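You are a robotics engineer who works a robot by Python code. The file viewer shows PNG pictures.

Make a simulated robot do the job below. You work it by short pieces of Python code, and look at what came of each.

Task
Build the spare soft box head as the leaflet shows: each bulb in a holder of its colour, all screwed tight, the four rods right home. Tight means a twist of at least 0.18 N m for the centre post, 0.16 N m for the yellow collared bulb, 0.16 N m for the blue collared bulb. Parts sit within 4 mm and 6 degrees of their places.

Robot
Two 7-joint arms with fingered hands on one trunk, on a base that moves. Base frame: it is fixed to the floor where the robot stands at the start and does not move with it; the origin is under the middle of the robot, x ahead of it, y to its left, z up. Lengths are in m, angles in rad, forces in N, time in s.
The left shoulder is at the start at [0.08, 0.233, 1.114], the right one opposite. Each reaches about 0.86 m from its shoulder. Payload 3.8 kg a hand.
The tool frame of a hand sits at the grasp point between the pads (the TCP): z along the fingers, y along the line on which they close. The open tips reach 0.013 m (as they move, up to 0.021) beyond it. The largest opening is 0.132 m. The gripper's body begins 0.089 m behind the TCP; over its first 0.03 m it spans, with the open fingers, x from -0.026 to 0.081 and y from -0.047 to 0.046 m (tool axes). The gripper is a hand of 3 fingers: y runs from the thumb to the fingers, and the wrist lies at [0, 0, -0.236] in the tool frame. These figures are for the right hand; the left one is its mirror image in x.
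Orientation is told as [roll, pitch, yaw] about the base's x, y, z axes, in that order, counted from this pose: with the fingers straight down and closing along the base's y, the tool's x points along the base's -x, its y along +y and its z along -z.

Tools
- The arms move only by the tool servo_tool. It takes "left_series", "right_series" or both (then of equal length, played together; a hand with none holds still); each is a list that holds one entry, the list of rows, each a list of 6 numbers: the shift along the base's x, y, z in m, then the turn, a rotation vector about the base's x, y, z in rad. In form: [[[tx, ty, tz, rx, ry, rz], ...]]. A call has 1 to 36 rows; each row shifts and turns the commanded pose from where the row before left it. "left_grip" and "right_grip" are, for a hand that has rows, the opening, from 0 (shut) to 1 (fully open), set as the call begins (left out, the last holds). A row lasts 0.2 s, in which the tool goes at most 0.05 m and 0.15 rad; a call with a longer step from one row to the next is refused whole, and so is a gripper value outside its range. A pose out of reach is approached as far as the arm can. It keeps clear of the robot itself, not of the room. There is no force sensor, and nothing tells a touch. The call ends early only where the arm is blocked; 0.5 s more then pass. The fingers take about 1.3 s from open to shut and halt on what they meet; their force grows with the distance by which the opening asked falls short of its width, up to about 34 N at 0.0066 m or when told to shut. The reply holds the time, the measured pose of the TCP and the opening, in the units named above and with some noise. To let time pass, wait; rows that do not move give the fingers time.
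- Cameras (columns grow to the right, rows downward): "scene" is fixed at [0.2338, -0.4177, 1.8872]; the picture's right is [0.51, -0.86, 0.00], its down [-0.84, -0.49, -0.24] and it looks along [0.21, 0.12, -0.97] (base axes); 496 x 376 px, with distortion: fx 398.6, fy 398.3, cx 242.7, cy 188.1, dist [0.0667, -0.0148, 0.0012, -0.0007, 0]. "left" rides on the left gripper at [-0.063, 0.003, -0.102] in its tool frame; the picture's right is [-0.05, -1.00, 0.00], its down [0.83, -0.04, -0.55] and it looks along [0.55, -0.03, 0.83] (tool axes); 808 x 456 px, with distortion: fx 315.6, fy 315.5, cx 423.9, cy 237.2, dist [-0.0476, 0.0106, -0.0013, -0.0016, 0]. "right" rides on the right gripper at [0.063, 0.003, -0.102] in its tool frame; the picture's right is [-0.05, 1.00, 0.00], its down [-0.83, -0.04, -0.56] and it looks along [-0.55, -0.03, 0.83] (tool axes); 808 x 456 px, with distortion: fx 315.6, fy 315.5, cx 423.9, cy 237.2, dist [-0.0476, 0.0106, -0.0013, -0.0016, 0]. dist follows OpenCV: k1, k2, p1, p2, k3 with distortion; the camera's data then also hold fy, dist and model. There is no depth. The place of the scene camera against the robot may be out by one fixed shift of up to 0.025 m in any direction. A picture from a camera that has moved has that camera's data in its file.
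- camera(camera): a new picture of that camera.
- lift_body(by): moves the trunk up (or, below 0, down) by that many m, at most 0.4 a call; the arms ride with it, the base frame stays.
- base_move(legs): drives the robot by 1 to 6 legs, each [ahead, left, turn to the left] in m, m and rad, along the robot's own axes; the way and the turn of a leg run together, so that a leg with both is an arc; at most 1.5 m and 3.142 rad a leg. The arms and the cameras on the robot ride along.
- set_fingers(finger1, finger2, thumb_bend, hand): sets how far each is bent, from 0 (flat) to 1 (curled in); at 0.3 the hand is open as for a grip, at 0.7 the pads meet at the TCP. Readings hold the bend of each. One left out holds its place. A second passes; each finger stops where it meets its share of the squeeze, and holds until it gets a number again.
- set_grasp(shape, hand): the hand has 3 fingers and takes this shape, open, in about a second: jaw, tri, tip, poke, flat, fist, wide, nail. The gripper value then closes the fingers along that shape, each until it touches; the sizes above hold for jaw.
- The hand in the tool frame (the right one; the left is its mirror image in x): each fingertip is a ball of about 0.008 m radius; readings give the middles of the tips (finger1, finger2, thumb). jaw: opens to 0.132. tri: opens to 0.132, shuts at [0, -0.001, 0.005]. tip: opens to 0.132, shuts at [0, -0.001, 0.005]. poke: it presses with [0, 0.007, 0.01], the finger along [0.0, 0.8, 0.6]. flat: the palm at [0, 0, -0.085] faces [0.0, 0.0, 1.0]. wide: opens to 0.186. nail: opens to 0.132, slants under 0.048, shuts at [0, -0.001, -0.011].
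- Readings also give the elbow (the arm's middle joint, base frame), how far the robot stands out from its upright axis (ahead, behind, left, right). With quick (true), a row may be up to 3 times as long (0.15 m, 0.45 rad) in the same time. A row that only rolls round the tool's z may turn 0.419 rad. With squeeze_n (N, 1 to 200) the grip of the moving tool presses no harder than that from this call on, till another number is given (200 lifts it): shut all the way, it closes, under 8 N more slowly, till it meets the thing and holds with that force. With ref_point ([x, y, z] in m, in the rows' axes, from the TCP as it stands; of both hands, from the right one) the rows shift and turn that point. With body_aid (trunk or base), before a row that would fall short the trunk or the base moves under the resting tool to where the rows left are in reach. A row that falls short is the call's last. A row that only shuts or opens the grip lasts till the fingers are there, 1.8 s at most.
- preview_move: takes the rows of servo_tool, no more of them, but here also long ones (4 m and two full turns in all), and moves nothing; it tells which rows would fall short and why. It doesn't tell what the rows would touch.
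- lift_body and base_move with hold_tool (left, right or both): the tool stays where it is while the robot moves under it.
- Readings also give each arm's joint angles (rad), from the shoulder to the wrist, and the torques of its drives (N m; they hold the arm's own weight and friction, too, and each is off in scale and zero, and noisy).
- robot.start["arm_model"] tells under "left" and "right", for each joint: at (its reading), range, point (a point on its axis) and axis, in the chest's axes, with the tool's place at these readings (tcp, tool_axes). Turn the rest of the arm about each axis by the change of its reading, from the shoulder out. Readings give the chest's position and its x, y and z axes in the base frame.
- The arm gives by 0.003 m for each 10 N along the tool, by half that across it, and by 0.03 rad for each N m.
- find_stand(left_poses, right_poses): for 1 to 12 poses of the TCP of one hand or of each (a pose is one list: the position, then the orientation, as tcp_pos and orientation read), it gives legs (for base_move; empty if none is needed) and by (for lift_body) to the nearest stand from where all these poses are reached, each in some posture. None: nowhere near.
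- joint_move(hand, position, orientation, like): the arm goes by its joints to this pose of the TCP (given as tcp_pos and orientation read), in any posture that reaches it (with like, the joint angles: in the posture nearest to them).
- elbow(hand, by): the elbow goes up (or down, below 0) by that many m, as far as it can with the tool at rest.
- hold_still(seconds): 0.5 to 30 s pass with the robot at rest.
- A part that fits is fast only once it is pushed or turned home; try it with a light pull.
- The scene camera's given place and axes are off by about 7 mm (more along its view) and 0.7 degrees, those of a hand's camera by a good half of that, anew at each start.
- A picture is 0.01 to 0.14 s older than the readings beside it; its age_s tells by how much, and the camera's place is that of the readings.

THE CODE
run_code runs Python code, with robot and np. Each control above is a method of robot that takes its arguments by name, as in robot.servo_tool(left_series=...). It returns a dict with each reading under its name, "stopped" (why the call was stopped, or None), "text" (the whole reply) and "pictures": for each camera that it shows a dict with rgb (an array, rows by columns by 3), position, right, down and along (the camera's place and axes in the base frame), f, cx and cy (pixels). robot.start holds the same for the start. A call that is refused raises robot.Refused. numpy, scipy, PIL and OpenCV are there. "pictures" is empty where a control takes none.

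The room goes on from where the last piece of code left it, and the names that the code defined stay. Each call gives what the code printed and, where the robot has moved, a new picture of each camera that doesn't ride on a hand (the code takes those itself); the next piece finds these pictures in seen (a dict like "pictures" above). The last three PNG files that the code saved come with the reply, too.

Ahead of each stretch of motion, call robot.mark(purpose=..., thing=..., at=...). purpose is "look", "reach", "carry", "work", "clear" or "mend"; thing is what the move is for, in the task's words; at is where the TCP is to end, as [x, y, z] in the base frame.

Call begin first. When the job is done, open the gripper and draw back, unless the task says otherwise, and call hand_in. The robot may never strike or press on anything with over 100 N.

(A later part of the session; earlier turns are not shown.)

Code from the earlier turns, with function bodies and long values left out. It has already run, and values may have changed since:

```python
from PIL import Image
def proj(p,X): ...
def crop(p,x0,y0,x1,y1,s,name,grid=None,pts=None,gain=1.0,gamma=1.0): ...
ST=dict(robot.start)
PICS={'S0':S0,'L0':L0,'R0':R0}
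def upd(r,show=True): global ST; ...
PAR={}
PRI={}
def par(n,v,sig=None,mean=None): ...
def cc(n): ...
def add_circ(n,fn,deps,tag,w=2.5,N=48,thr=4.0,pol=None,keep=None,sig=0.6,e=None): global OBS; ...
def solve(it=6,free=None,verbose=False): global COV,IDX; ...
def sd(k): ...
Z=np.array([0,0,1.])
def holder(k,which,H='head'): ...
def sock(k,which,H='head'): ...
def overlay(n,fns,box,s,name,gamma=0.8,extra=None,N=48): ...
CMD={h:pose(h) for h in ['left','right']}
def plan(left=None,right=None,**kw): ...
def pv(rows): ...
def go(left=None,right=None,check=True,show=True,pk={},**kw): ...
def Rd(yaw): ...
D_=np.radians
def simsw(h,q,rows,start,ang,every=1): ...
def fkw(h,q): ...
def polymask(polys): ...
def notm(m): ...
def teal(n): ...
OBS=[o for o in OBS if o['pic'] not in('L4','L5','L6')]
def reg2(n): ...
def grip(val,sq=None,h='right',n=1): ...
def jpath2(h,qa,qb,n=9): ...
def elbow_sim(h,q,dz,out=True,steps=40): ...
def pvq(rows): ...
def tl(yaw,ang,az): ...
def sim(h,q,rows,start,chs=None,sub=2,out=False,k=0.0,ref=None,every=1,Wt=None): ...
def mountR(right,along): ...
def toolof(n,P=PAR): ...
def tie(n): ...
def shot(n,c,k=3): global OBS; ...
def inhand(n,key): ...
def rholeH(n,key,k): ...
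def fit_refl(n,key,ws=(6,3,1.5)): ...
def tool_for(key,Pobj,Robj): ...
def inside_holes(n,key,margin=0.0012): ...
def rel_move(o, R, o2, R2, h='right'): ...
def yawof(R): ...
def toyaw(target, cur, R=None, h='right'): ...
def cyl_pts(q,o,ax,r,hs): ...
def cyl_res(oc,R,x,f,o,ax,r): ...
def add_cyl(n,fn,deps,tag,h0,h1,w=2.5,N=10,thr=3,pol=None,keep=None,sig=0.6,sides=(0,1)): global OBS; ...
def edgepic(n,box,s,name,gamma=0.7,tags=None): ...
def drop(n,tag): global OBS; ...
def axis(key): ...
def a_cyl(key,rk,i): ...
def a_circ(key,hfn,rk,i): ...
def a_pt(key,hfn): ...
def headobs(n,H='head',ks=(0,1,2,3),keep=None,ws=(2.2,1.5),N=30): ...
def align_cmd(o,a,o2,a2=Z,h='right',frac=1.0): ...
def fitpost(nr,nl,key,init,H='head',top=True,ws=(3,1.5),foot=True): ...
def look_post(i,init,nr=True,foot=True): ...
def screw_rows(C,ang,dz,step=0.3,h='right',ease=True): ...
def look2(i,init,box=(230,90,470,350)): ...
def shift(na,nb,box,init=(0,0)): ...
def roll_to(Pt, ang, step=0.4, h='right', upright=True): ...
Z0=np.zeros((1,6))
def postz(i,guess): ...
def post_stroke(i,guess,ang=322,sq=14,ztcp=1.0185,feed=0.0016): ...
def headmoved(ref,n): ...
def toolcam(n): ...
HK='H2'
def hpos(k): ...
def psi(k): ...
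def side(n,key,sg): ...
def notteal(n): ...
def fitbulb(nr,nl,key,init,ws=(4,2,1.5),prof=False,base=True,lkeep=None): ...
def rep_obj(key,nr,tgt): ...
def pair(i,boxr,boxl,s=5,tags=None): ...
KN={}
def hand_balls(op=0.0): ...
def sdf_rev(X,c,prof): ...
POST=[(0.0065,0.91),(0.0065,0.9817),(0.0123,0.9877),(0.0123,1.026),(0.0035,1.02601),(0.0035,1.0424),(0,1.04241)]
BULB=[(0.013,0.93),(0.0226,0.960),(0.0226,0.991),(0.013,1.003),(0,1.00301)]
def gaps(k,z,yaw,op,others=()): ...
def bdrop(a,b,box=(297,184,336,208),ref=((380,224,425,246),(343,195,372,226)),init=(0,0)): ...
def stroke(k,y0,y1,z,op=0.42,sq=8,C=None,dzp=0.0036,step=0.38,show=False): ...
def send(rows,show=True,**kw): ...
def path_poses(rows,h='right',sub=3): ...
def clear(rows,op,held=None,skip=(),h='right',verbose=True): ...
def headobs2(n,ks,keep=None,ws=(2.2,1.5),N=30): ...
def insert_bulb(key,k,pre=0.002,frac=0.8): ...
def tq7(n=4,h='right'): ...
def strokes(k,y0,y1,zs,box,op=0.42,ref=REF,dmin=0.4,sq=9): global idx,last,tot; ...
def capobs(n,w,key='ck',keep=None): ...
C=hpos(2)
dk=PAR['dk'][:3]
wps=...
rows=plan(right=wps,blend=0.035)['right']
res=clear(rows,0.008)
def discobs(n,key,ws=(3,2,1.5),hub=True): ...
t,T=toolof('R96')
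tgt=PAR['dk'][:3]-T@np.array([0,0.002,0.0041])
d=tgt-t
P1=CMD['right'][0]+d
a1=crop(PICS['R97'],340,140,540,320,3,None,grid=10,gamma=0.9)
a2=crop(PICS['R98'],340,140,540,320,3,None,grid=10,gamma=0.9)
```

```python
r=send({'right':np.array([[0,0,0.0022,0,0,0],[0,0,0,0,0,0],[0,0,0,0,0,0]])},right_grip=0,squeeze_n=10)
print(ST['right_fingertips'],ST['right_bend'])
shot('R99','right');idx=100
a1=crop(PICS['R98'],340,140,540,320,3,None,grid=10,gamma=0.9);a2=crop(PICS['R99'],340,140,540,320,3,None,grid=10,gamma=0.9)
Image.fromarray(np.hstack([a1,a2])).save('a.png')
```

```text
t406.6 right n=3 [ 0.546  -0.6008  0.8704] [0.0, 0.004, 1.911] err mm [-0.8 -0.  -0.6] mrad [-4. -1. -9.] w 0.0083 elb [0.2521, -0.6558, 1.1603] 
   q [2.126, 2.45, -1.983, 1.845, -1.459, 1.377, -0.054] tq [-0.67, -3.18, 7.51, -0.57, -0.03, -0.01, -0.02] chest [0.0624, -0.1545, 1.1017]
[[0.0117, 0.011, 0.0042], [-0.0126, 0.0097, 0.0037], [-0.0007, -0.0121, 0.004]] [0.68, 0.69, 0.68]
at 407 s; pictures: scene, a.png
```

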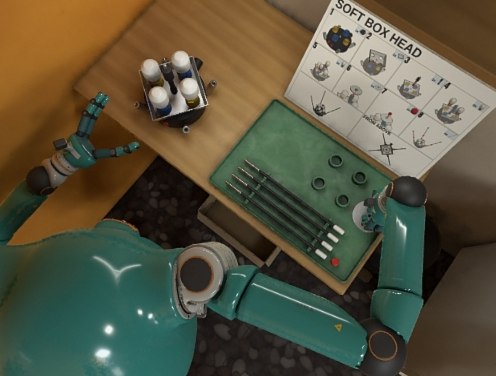

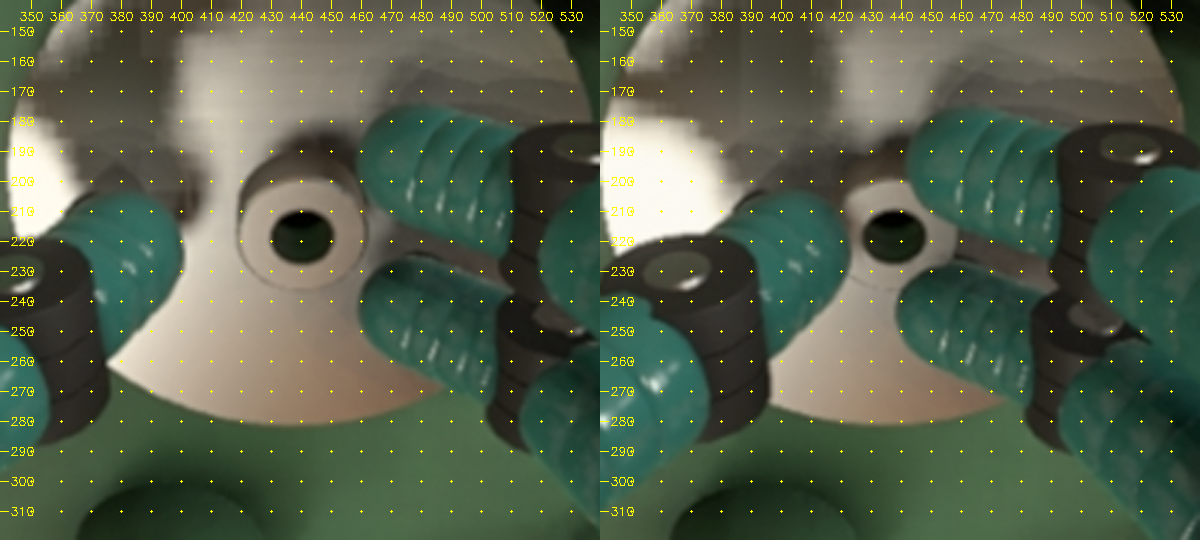

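```python
def fitdisc(n,key,init,nl=None,sig=[.004]*3+[.05]*2):
    par(key,init,sig)
    for _ in discobs(n,key): solve(4,free=[key])
for n in ('R97','R98','R99'):
    fitdisc(n,'d'+n,PAR['dk'],sig=[.004]*3+[.003]*2);rep_obj('d'+n,n,PAR['dk'][:3])
Image.fromarray(edgepic('R99',(310,90,560,300),4,None,0.9,None)).save('a.png')
print(KN)
```

```text
dR97 off mm [ 0.1 -0.4  0.8] tilt [0.    0.003] sd [0.1 0.1 0.1 2.5 2.3] | in tool [0.3 2.5 6.5] [ 0.003  0.001 -1.   ] tool-cmd [-1.8 -0.8 -0.4]
dR98 off mm [1.2 0.4 0.7] tilt [-0.001  0.002] sd [0.1 0.1 0.1 2.5 2.2] | in tool [0.4 3.4 6.5] [ 0.003 -0.004 -1.   ] tool-cmd [ 0.2  0.6 -0.4]
dR99 off mm [0.9 0.1 1. ] tilt [0.    0.003] sd [0.1 0.1 0.1 2.6 2.3] | in tool [0.4 2.3 6.6] [ 0.001 -0.003 -1.   ] tool-cmd [-1.1 -0.1 -0.1]
{'fd': array([ 0.04063736, -0.01275853]), 'fm': array([ 0.04864918, -0.04554905]), 'td': array([-0.03543129, -0.01595887]), 'tm': array([-0.05263939, -0.04449736])}
at 407 s; pictures: a.png
```

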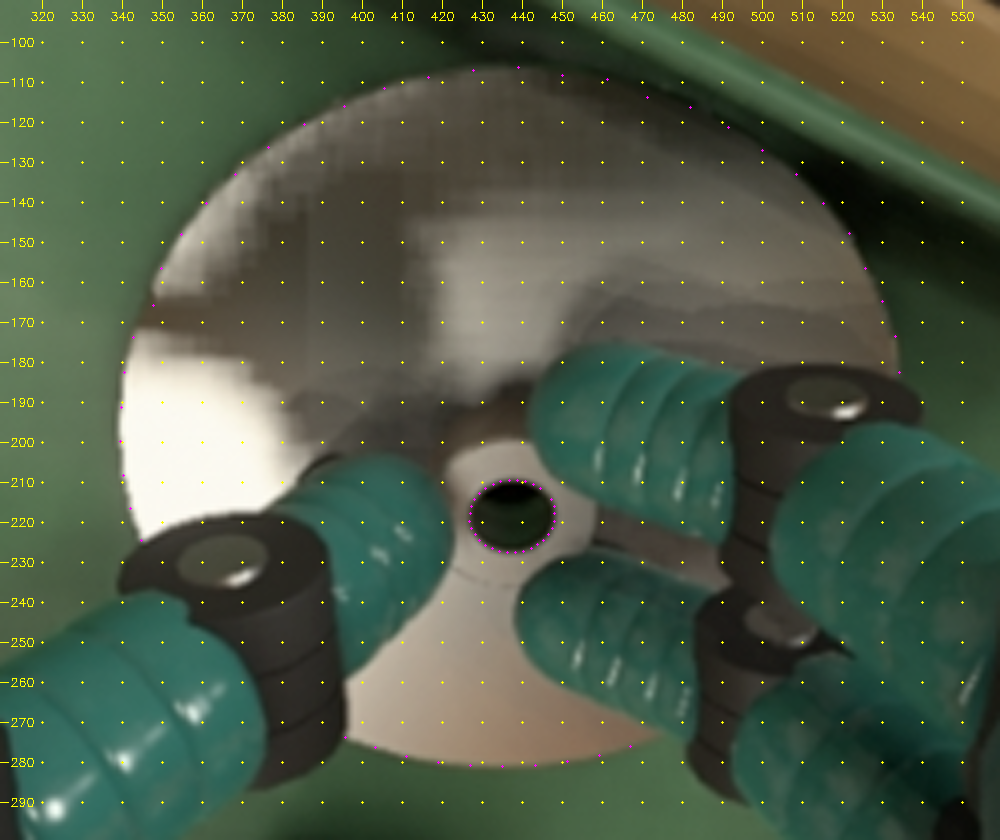

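```python
robot.mark(purpose='carry',thing='disc',at=[PAR[HK][0],PAR[HK][1],1.043])
r=send({'right':np.array([[0,0,0.003,0,0,0],[0,0,0.006,0,0,0],[0,0,0.008,0,0,0]])})
print(ST['right_fingertips'])
shot('R100','right');idx=101
t,T=toolof('R100');fitdisc('R100','dR100',np.r_[t+T@np.array([0.0004,0.0023,0.0066]),0,0]);rep_obj('dR100','R100',PAR['dk'][:3])
Image.fromarray(edgepic('R100',(310,90,560,300),4,None,0.9,None)).save('a.png')
```

```text
t407.7 right n=3 [ 0.5452 -0.6015  0.8866] [-0.001, 0.005, 1.912] err mm [-1.6 -0.7 -1.4] mrad [-4. -3. -8.] w 0.0006 elb [0.2537, -0.6543, 1.1637] 
   q [2.114, 2.457, -1.923, 1.845, -1.442, 1.422, -0.058] tq [-1.06, -2.9, 7.35, -0.95, 0.07, -0.06, -0.02] chest [0.0624, -0.1545, 1.1017]
[[0.0124, 0.0072, 0.004], [-0.0128, 0.0062, 0.0034], [0.0001, -0.0063, 0.0024]]
dR100 off mm [ 1.1  0.4 16.4] tilt [ 0.034 -0.02 ] sd [ 0.3  0.1  0.7 17.2 16.2] | in tool [0.4 2.1 8.7] [ 0.033 -0.026 -0.999] tool-cmd [-1.2  0.1  0.5]
at 408 s; pictures: scene, a.png
```

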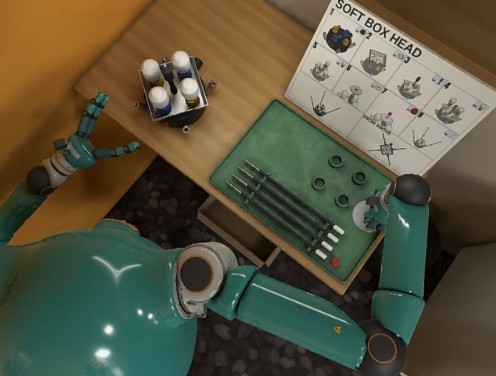

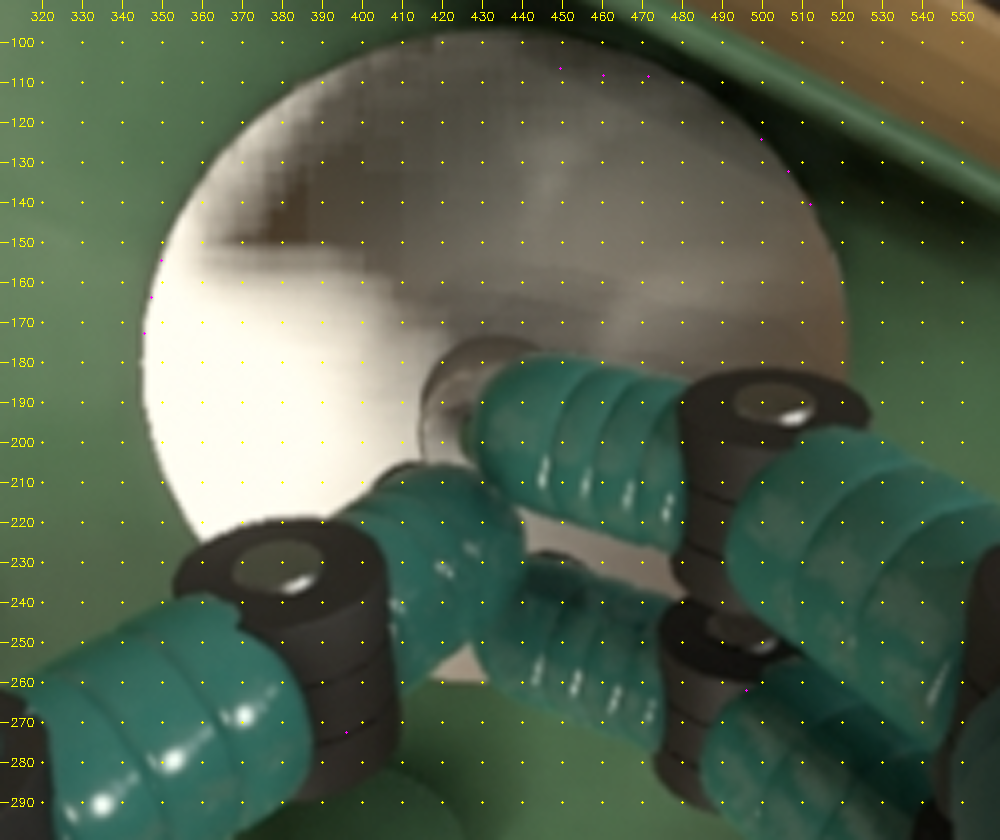

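```python
robot.mark(purpose='mend',thing='disc',at=[0.543,-0.602,0.86])
r=robot.set_grasp(shape='nail',hand='right');upd(r,False);print(r['stopped'],ST['right_fingertips'],ST['right_gripper_width'])
grip(0.24)
shot('R101','right');idx=102
crop(PICS['R101'],310,90,560,300,4,'a.png',grid=10,gamma=0.8)
```

```text
None [[0.0121, 0.0691, 0.0074], [-0.0119, 0.0709, 0.0074], [0.0009, -0.0707, 0.0057]] 0.132
t410.9 right n=1 [ 0.5453 -0.6015  0.8863] [-0.001, 0.005, 1.912] err mm [-1.5 -0.7 -1.7] mrad [-4. -3. -8.] w 0.0322 elb [0.2537, -0.6543, 1.1637] 
   q [2.114, 2.457, -1.925, 1.845, -1.442, 1.422, -0.058] tq [-0.72, -2.7, 7.43, -0.86, 0.03, 0.03, -0.01] chest [0.0624, -0.1545, 1.1017]
   tips [[0.0129, 0.0231, -0.0106], [-0.0126, 0.0225, -0.011], [-0.0004, -0.0248, -0.012]] [0.65, 0.66, 0.49]
at 411 s; pictures: scene, a.png
```

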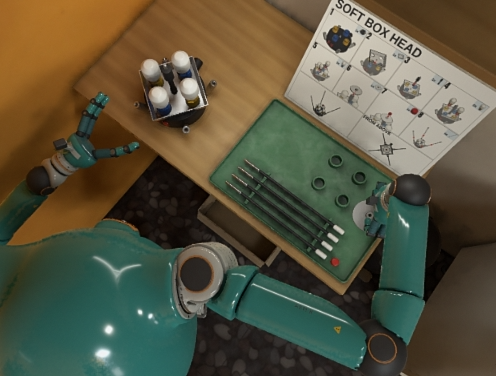

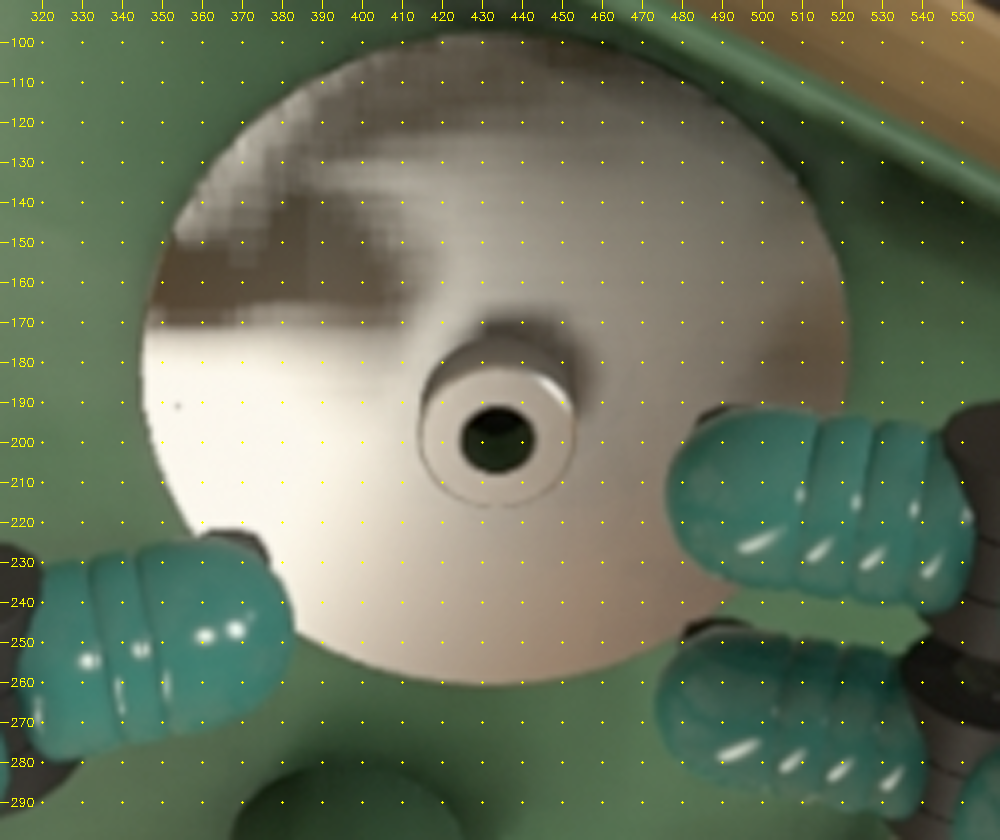

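```python
fitdisc('R101','dR101',PAR['dk'],sig=[.004]*3+[.003]*2);rep_obj('dR101','R101',PAR['dk'][:3])
t,T=toolof('R101');tgt=PAR['dR101'][:3]-T@np.array([0,0.0015,-0.0108])
d=tgt-t;print(d*1000)
P1=CMD['right'][0]+d
r=go(right=[(P1+Z*0.008,None,0.012),(P1,None,0.005)],pk=dict(blend=0.003))
shot('R102','right');idx=103
fitdisc('R102','dR102',PAR['dR101'],sig=[.004]*3+[.003]*2);rep_obj('dR102','R102',PAR['dk'][:3]);print(ST['right_fingertips'])
crop(PICS['R102'],310,110,560,320,4,'a.png',grid=10,gamma=0.8)
```

```text
dR101 off mm [2.  0.4 1.5] tilt [-0.     0.002] sd [0.1 0.1 0.2 2.5 2.4] | in tool [ 0.7  1.2 23.3] [ 0.001 -0.001 -1.   ] tool-cmd [-1.1  0.1  0.2]
[  0.52003727  -0.66282307 -34.13666266]
preview 5 rows: every row is in reach
t412.2 right n=5 [ 0.5455 -0.6008  0.8551] [0.001, 0.005, 1.912] err mm [-1.8  0.6  1.2] mrad [-5. -1. -8.] w 0.0331 elb [0.2619, -0.653, 1.1673] 
   q [2.098, 2.429, -2.026, 1.84, -1.456, 1.307, -0.056] tq [-0.66, -2.24, 7.41, -0.69, -0.04, -0.05, 0.05] chest [0.0625, -0.1545, 1.1017]
dR102 off mm [ 1.3 -0.3  1. ] tilt [-0.001  0.003] sd [0.  0.1 0.1 2.3 2.1] | in tool [ 0.2  1.6 -9.9] [ 0.001  0.001 -1.   ] tool-cmd [-1.8 -0.4  0.6]
[[0.0122, 0.0233, -0.0105], [-0.0115, 0.0235, -0.0104], [-0.0004, -0.0248, -0.012]]
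at 412 s; pictures: scene, a.png
```

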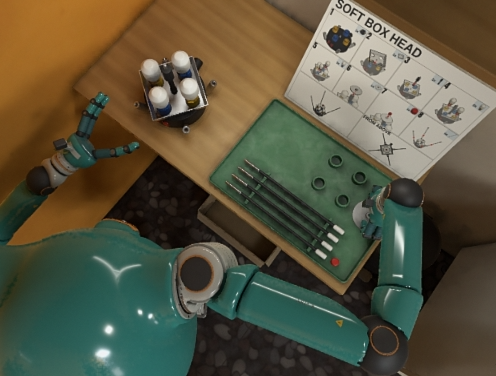

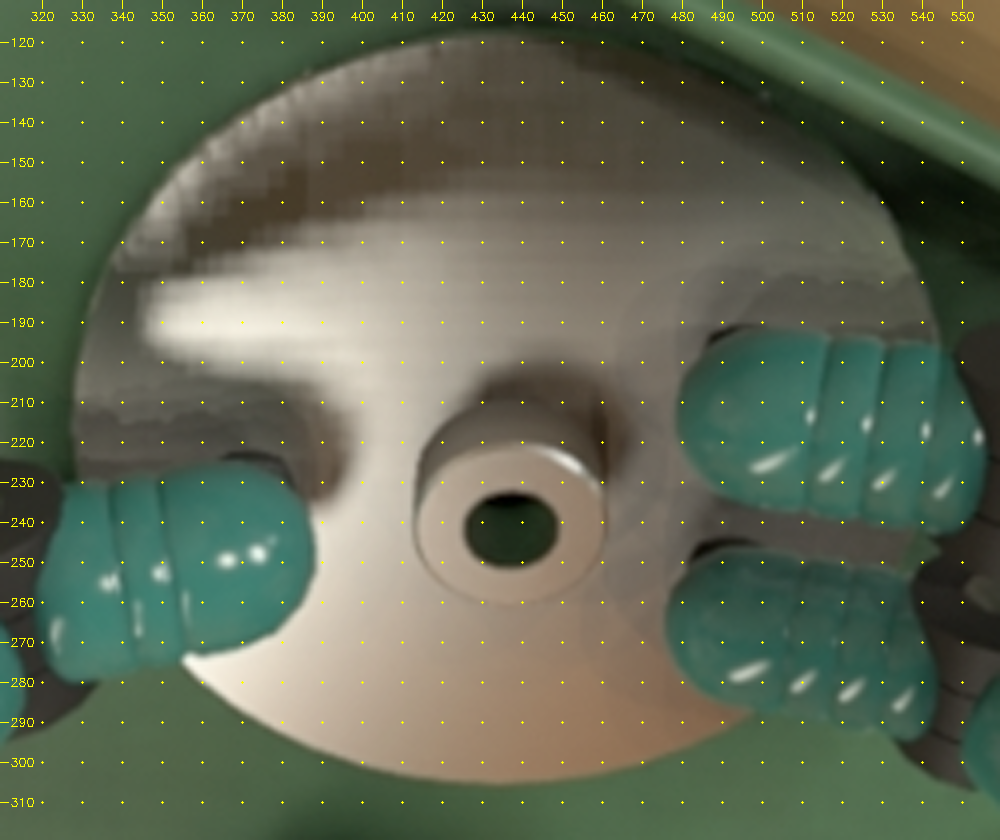

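```python
r=send({'right':np.array([[0,0,-0.0012,0,0,0]])})
grip(0,5)
shot('R103','right');idx=104
fitdisc('R103','dR103',PAR['dR102'],sig=[.004]*3+[.003]*2);rep_obj('dR103','R103',PAR['dk'][:3])
crop(PICS['R103'],310,110,560,320,4,'a.png',grid=10,gamma=0.8)
```

```text
t412.6 right n=1 [ 0.5465 -0.601   0.8527] [-0.001, 0.005, 1.912] err mm [-0.8  0.4  0. ] mrad [-4. -3. -8.] w 0.0331 elb [0.2619, -0.653, 1.1673] 
   q [2.098, 2.429, -2.028, 1.84, -1.456, 1.304, -0.056] tq [-1.26, -2.56, 7.42, -0.77, -0.02, 0.01, -0.02] chest [0.0624, -0.1545, 1.1017]
t413.3 right n=1 [ 0.5467 -0.6009  0.8526] [-0.001, 0.005, 1.912] err mm [-0.6  0.5 -0.1] mrad [-4. -3. -8.] w 0.0213 elb [0.2619, -0.653, 1.1673] 
   q [2.098, 2.429, -2.028, 1.84, -1.456, 1.302, -0.056] tq [-0.49, -1.84, 7.16, -0.58, -0.02, 0.07, -0.04] chest [0.0624, -0.1545, 1.1017]
   tips [[0.0118, 0.0171, -0.0111], [-0.012, 0.0174, -0.0109], [0.0003, -0.0198, -0.0125]] [0.71, 0.71, 0.54]
dR103 off mm [1.  0.5 1.1] tilt [-0.002  0.002] sd [0.  0.1 0.1 2.4 2. ] | in tool [  0.2   1.7 -11.1] [ 0.001  0.001 -1.   ] tool-cmd [-2.   0.4  0.7]
at 413 s; pictures: scene, a.png
```

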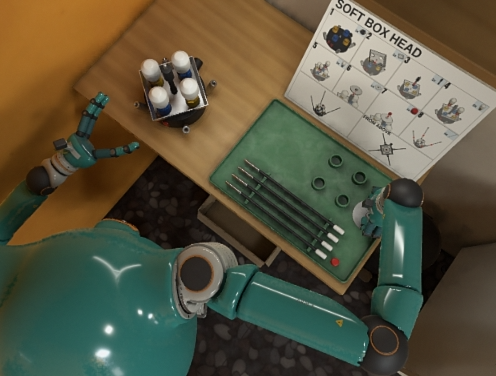

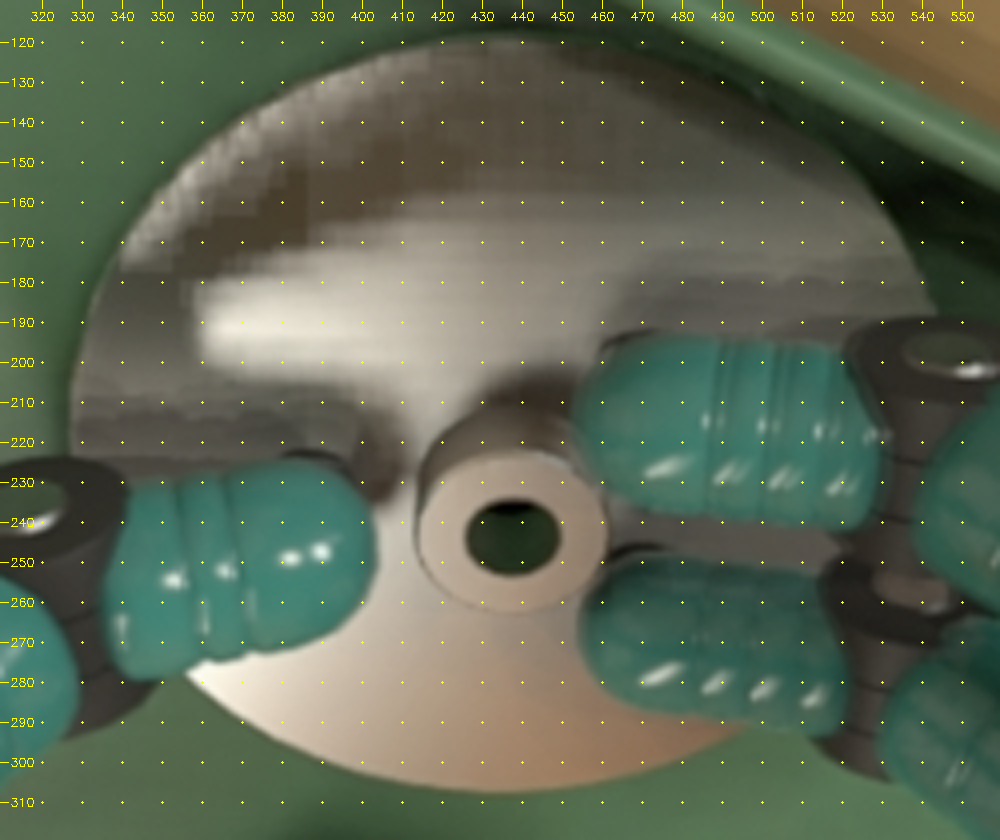

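```python
shot('R104','right')
r=send({'right':np.zeros((2,6))});print(ST['right_fingertips'],ST['right_bend'])
shot('R105','right');idx=106
fitdisc('R105','dR105',PAR['dR103'],sig=[.004]*3+[.01]*2);rep_obj('dR105','R105',PAR['dk'][:3])
a1=crop(PICS['R104'],340,170,540,310,4,None,grid=10,gamma=0.9);a2=crop(PICS['R105'],340,170,540,310,4,None,grid=10,gamma=0.9)
Image.fromarray(np.vstack([a1,a2])).save('a.png')
```

```text
t414.3 right n=2 [ 0.547  -0.6006  0.8526] [-0.001, 0.004, 1.913] err mm [-0.3  0.8 -0.1] mrad [-3. -2. -7.] w 0.0084 elb [0.2589, -0.6528, 1.1674] 
   q [2.098, 2.428, -2.028, 1.838, -1.456, 1.302, -0.054] tq [-0.72, -3.05, 7.07, -0.59, 0.02, -0.18, 0.03] chest [0.0623, -0.1544, 1.1017]
[[0.012, 0.0107, -0.0112], [-0.0123, 0.0101, -0.0106], [-0.0001, -0.0149, -0.0122]] [0.73, 0.74, 0.56]
dR105 off mm [2.9 1.1 1.1] tilt [-0.003  0.002] sd [0.1 0.1 0.1 3.8 2.7] | in tool [  0.4   0.1 -11.2] [ 0.001  0.003 -1.   ] tool-cmd [-1.7  0.7  0.7]
at 414 s; pictures: scene, a.png
```

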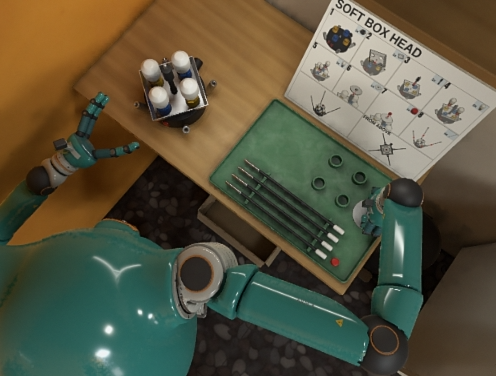

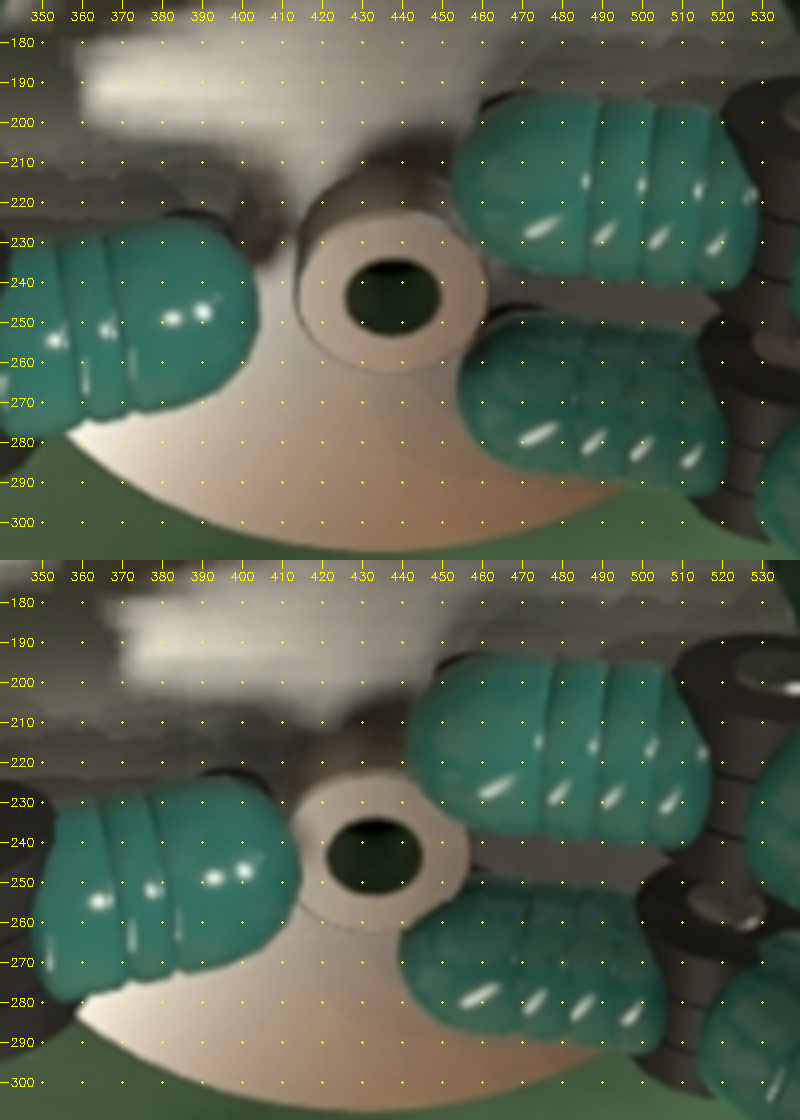

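```python
robot.mark(purpose='carry',thing='disc',at=[PAR[HK][0],PAR[HK][1],1.026])
r=send({'right':np.array([[0,0,0.003,0,0,0],[0,0,0.006,0,0,0],[0,0,0.008,0,0,0]])})
print(ST['right_fingertips'])
shot('R106','right');idx=107
t,T=toolof('R106');fitdisc('R106','dR106',np.r_[t+T@np.array([0.0004,0.0001,-0.0112]),0,0]);rep_obj('dR106','R106',PAR['dk'][:3])
Image.fromarray(edgepic('R106',(310,110,560,320),4,None,0.9,None)).save('a.png')
```

```text
t415.2 right n=3 [ 0.545  -0.6014  0.8682] [-0.001, 0.003, 1.914] err mm [-2.3  0.  -1.5] mrad [-2. -2. -6.] w 0.0079 elb [0.2599, -0.6552, 1.1662] 
   q [2.084, 2.44, -1.97, 1.843, -1.442, 1.346, -0.059] tq [-1.16, -2.14, 7.18, -0.87, 0.07, 0.04, -0.06] chest [0.0623, -0.1545, 1.1017]
[[0.0124, 0.0103, -0.0098], [-0.0123, 0.0101, -0.0106], [-0.0001, -0.0149, -0.0122]]
dR106 off mm [ 4.1  0.5 17.3] tilt [-0.02  -0.021] sd [0.1 0.1 0.1 4.  2.9] | in tool [  1.1   0.5 -11.7] [ 0.017  0.023 -1.   ] tool-cmd [-0.4  0.9 -0.6]
at 415 s; pictures: scene, a.png
```

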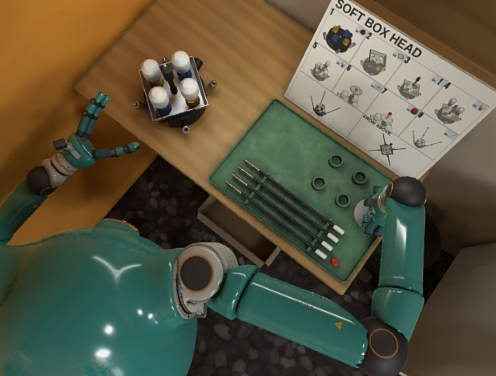

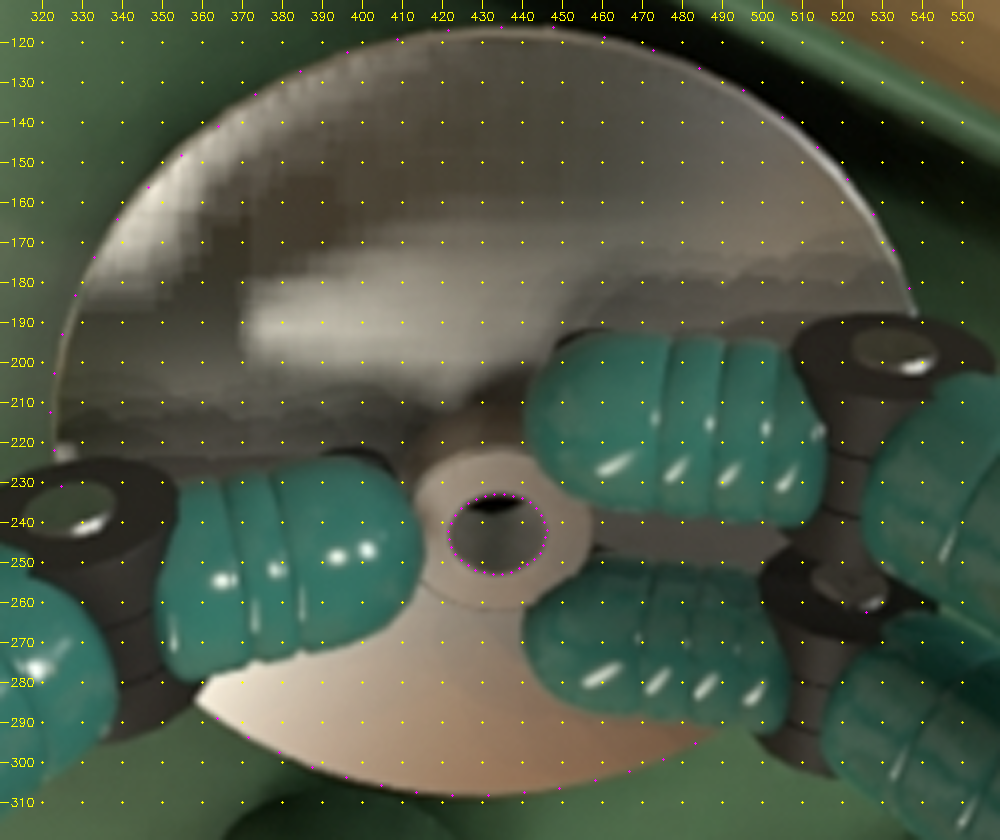

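```python
P_,T=CMD['right'];H=np.array(PAR[HK][:2])
wps=[((P_[0],P_[1],0.96),None,0.03),((0.56,-0.16,1.075),Rd(D_(92)),0.04),((H[0],H[1],1.075),Rd(D_(85)),0.035),((H[0],H[1],1.049),None,0.012)]
rows=plan(right=wps,blend=0.04)['right'];print(len(rows))
DISCB=np.array([[0.039*np.cos(a),0.039*np.sin(a),-0.002,0.003] for a in np.linspace(0,6.28,24)]+[[0,0,-0.005,0.003]])
pp=path_poses(rows);print(min((min((sdf_rev(p+DISCB[:,:3]@T_.T,PAR[HK],POST)-DISCB[:,3]).min(),(sdf_rev(p+DISCB[:,:3]@T_.T,hpos(3),BULB)-DISCB[:,3]).min()),i) for i,(p,T_) in enumerate(pp)))
if pv({'right':rows}):
    r=send({'right':rows});print(ST['right_fingertips'])
    shot('R107','right');shot('L107','left');idx=108
    Image.fromarray(np.vstack([PICS['R107']['rgb'],PICS['L107']['rgb']])).save('b.png')
    crop(PICS['L107'],310,30,450,130,7,'a.png',grid=10,gamma=0.7)
```

```text
22
(np.float64(0.008590000000000212), 65)
preview 22 rows: every row is in reach
t420.0 right n=22 [0.5672 0.0026 1.0488] [0.0, 0.001, 1.478] err mm [ 0.3  0.7 -0.2] mrad [-1.  0. -6.] w 0.0078 elb [0.5112, -0.2858, 1.2323] 
   q [2.274, 0.909, -1.41, 1.375, -1.218, 1.712, 1.573] tq [16.84, 3.24, 7.07, -1.16, -0.03, -0.06, -0.06] chest [0.0626, -0.1537, 1.0988]
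[[0.0122, 0.011, -0.0109], [-0.0123, 0.0101, -0.0106], [-0.0001, -0.0149, -0.0122]]
at 420 s; pictures: scene, b.png, a.png
```

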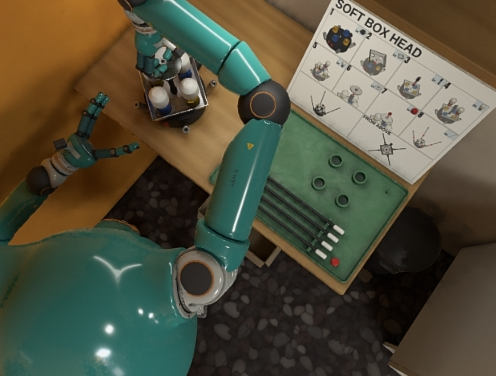

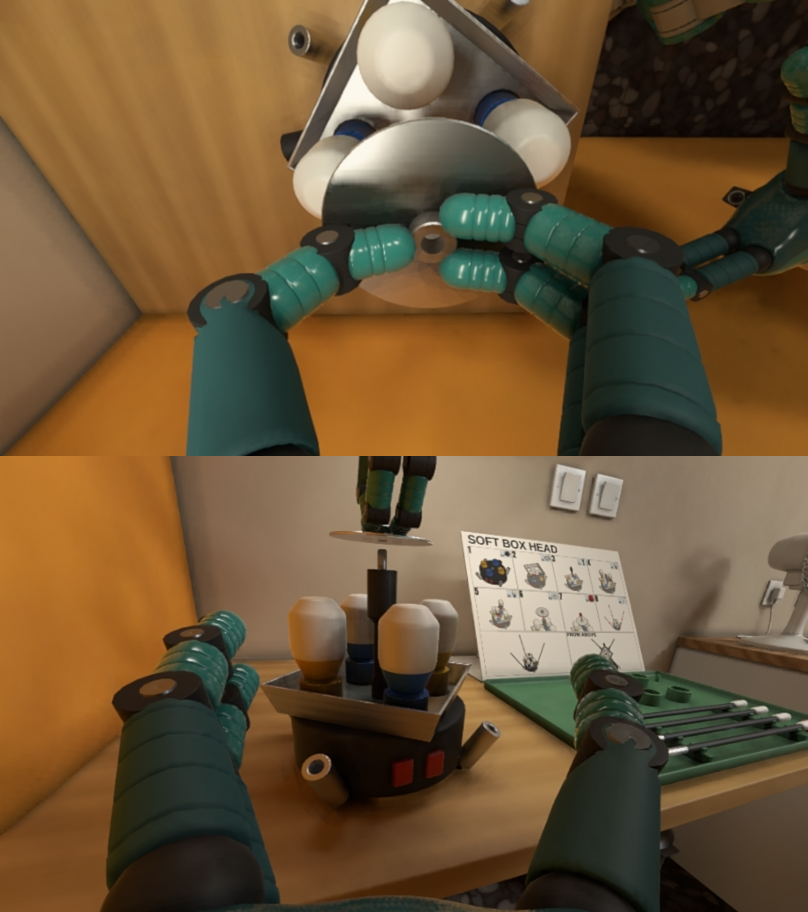

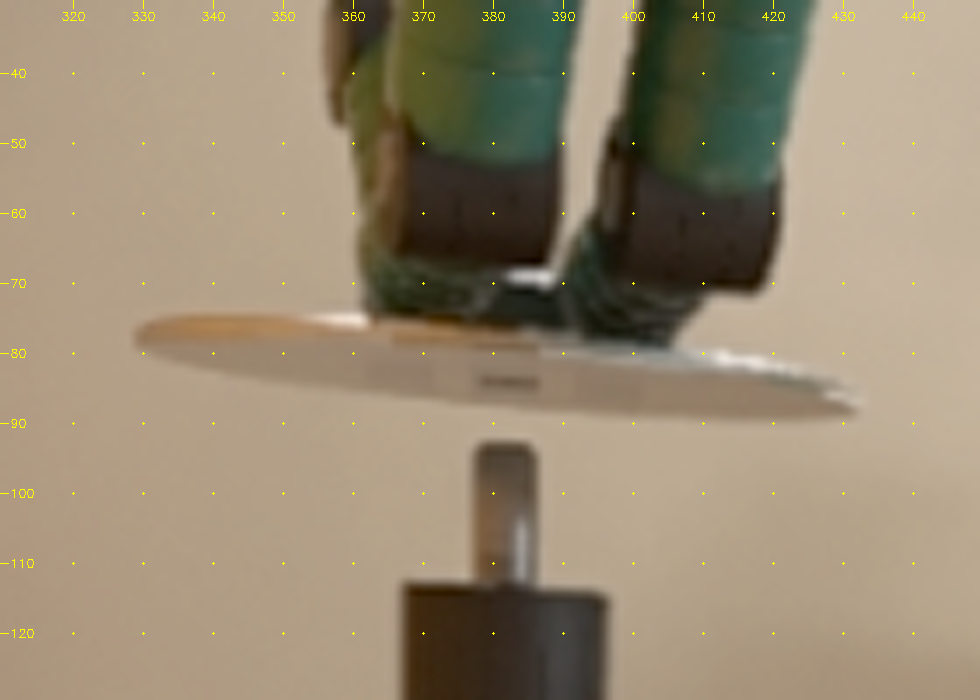

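```python
print(PAR['sk'],PAR['hd'],PAR['pr'],PAR['ph'],PAR['H2'],PRI.get('H2'))
print([(o['pic'],o['tag']) for o in OBS if o['pic'] in ('L20','R20','L19','L31','R31')])
a1=overlay('R107',[sock(3,0,HK),sock(3,1,HK),sock(2,0,HK),sock(2,1,HK)],(270,0,330,70),7,None,N=20)
a2=overlay('L107',[sock(1,0,HK),sock(1,1,HK)],(285,280,345,350),7,None,N=20)
a3=overlay('L107',[sock(2,0,HK),sock(2,1,HK)],(455,250,515,320),7,None,N=20)
Image.fromarray(np.hstack([a1,a2,a3])).save('a.png')
```

```text
[0.10734307 0.89773757 0.00962335 0.00569579] [0.93563498 0.05490992 0.017888   0.01346075 0.90737328 0.08164343
 0.92356336 0.00303123] [0.01221739 0.00657353 0.00864672 0.003     ] [0.12969434 0.11463158] [0.566866   0.00190565 0.05779638] (array([0.565653 , 0.004544 , 0.0911072]), array([0.01, 0.01, 0.1 ]))
[('L19', 'hi0'), ('L19', 'hi1'), ('L19', 'hi2'), ('L19', 'hi3'), ('L19', 'ps'), ('L19', 'pbc'), ('L20', 'hi0'), ('L20', 'hi1'), ('L20', 'hi2'), ('L20', 'hi3'), ('L20', 'ps'), ('L20', 'pbc'), ('L31', 'hi1'), ('L31', 'hi2'), ('L31', 'hi3'), ('R31', 'hi0'), ('R31', 'hi1'), ('R31', 'hi2'), ('L31', 'bc'), ('L31', 'bb'), ('R31', 'bc'), ('R31', 'bl'), ('R31', 'bs'), ('R31', 'be')]
at 420 s; pictures: a.png
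```

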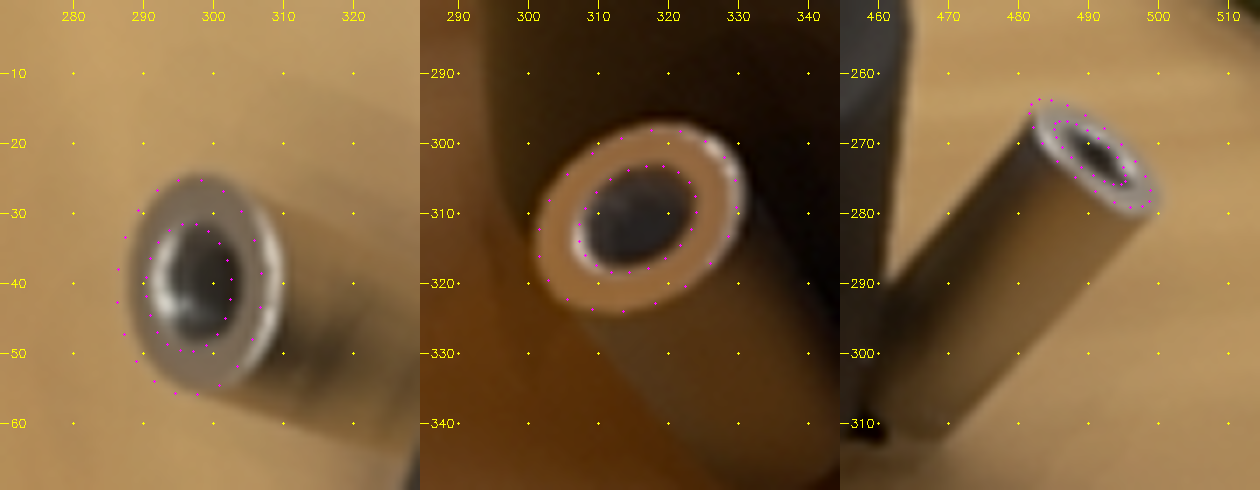

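```python
par('H3',PAR['H2'],[.003,.003,.03]);par('st',[D_(30)],[D_(2)])
def sockax(P,k,H='head'): a=P[H][2]+np.pi/4+k*np.pi/2;t=P['st'][0];return np.array([np.sin(t)*np.cos(a),np.sin(t)*np.sin(a),np.cos(t)])
par('sr',[0.0098],[0.001])
def sockc(k,H): return lambda P:(sock(k,0,H)(P)[0],sockax(P,k,H),P['sr'][0])
def sockobs(n,k,H,w,cyl=True,keep=None,h=(-0.022,-0.004)):
    add_circ(n,sockc(k,H),[H,'sk','st','sr'],f'so{k}',w=w,N=28,thr=3,keep=keep,sig=0.8)
    if cyl: add_cyl(n,sockc(k,H),[H,'sk','st','sr'],f'sc{k}',h[0],h[1],w=w,N=8,thr=3,keep=keep,sig=0.8)
print(PRI['sk'],[(o['pic'],o['tag']) for o in OBS if 'sk' in o['deps']])
for n in ('R33','R49','R65','R83','R107','L107'):
    q=cc(n);print(n,[proj(q,sock(k,0,'H2')(PAR)[0]).round(0).ravel().tolist() for k in range(4)])
```

```text
(array([0.108, 0.892, 0.008, 0.004]), array([0.01, 0.01, 0.01, 0.01])) [('S0', 'sockNL'), ('L0', 'sockNL'), ('R0', 'sockNL'), ('L1', 'sockNL'), ('S0', 'sockNR'), ('L0', 'sockNR'), ('R1', 'sockNR'), ('L1', 'sockNR'), ('S0', 'sockFR'), ('R1', 'sockFR'), ('L0', 'so2'), ('L1', 'so2'), ('R1', 'so2'), ('S1', 'so2'), ('L0', 'si2'), ('R2', 'so2'), ('L6', 'sockNR'), ('L5', 'sockNR'), ('L5', 'sockFR'), ('L5', 'sockNL'), ('L2', 'so2'), ('L3', 'so2'), ('L4', 'so2'), ('L5', 'so2'), ('L6', 'so2'), ('L7', 'sockNL'), ('L7', 'sockNR'), ('R28', 's1'), ('L28', 's1'), ('L28', 's2')]
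R33 [[312.0, 92.0], [486.0, 233.0], [675.0, 69.0], [505.0, -207.0]]
R49 [[231.0, 161.0], [366.0, 283.0], [505.0, 198.0], [383.0, 17.0]]
R65 [[377.0, 15.0], [233.0, 166.0], [370.0, 283.0], [507.0, 194.0]]
R83 [[471.0, -179.0], [320.0, 91.0], [484.0, 212.0], [648.0, 48.0]]
R107 [[362.0, 224.0], [525.0, 196.0], [517.0, -13.0], [296.0, 41.0]]
L107 [[285.0, 237.0], [316.0, 311.0], [490.0, 271.0], [412.0, 223.0]]
at 420 s; pictures: none, as the robot has not moved
```

```python
for w in (3,2,1.5):
    for n,k in [('R49',3),('R65',0),('R83',1)]: sockobs(n,k,'H2',w,h=(-0.014,-0.004))
    sockobs('R49',0,'H2',w,cyl=False);sockobs('R83',3,'H2',w,cyl=False)
    for n in ('L49','L65','L83'):
        sockobs(n,1,'H2',w,cyl=False);sockobs(n,2,'H2',w,h=(-0.03,-0.004))
    solve(3,free=['sk','st','sr','pic_R49','pic_R65','pic_R83','pic_L49','pic_L65','pic_L83'])
print('sk',PAR['sk'],np.degrees(PAR['st']),PAR['sr'])
par('bs',[0.9088],[0.002])
bax=lambda k,H:(lambda P:(np.r_[holder(k,1,H)(P)[0][:2],P['bs'][0]],Z,P['bq'][0]))
bcirc=lambda k,H,i:(lambda P:(np.r_[holder(k,1,H)(P)[0][:2],P['bs'][0]+P['bh'][i]],Z,P['bq'][3]))
postc=lambda H:(lambda P:(np.r_[P[H][:2],0.],Z,P['pr'][0]))
for w in (3,2,1.5):
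    for n in ('L96','L107'):
        sockobs(n,1,'H3',w,cyl=False);sockobs(n,2,'H3',w,h=(-0.03,-0.004))
        add_cyl(n,postc('H3'),['H3','pr'],'pg',1.006,1.023,w=w,N=8,thr=5)
        add_cyl(n,bax(1,'H3'),['H3','bs'],'b1',0.053,0.075,w=w,N=8,thr=3)
    sockobs('R107',3,'H3',w,h=(-0.014,-0.004))
    o=hpos(3);d=cc('R107')['position']-o;d[2]=0;d/=np.linalg.norm(d)
    add_circ('R107',bcirc(3,'H3',1),['H3','bs'],'b3s',w=w,N=40,thr=4,pol=[-1,-1,-1],keep=lambda uv,X:uv[:,1]>45)
    add_circ('R107',bcirc(2,'H3',1),['H3','bs'],'b2s',w=w,N=40,thr=4,pol=[-1,-1,-1],keep=lambda uv,X:uv[:,0]>548)
    solve(3,free=['H3','bs','pic_L96','pic_L107','pic_R107'])
print('H3',PAR['H3'],sd('H3'),'H2',PAR['H2'],PAR['bs'],PAR['pic_R107'],PAR['pic_L107'])
t,T=toolof('R107');par('d107',np.r_[t+T@np.array([0.001,0.0005,-0.0117]),0,0],[.004]*3+[.05]*2)
par('dt',[-0.0098,-0.0082],[.001,.001])
kk=notteal('R107')
for w in (3,2,1.5):
    add_circ('R107',a_circ('d107',0.0,'dq',0),['d107','dq'],'dhole',w=w,N=32,thr=3,keep=kk)
    add_circ('R107',a_circ('d107',lambda P:P['dh'][0],'dq',2),['d107','dq','dh'],'drim',w=w,N=64,thr=5,keep=kk)
    o=PAR['d107'][:3];d=cc('L107')['position']-o;d[2]=0;d/=np.linalg.norm(d)
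    add_circ('L107',a_circ('d107',lambda P:P['dt'][0],'dq',2),['d107','dq','dt'],'dlow',w=w,N=96,thr=2,keep=lambda uv,X:(X-o)@d<0.008,sig=0.8)
    solve(4,free=['d107','dt','pic_R107','pic_L107','H3'])
tg=np.r_[PAR['H3'][:2],1.0424];rep_obj('d107','R107',tg);o,a=axis('d107')(PAR);print('bottom-pin',(o+a*PAR['dt'][0]-tg)*1000,PAR['dt'])
pair(107,(280,0,590,320),(300,60,460,140),4)
```

```text
sk [0.10743681 0.8979985  0.00960018 0.00567455] [29.10857098] [0.00996658]
H3 [0.56711743 0.00144701 0.04726709] [0.00036454 0.0003535  0.00123329] H2 [0.566866   0.00190565 0.05779638] [0.9094662] [-1.21532690e-03 -3.53799406e-05 -1.15475070e-03  1.10996764e-03
 -6.29656598e-04  1.94706662e-03] [-0.00013221 -0.00038144 -0.00076438  0.00116126 -0.00221402 -0.00091622]
d107 off mm [-1.2  0.8 15.9] tilt [-0.028 -0.006] sd [0.2 0.2 0.2 3.2 2.2] | in tool [  0.2  -0.2 -10.7] [ 0.01   0.027 -1.   ] tool-cmd [-1.1  0.5 -1.4]
bottom-pin [-0.91527096  0.87082269  6.45041627] [-0.00941479 -0.0082    ]
at 420 s; pictures: a.png
```

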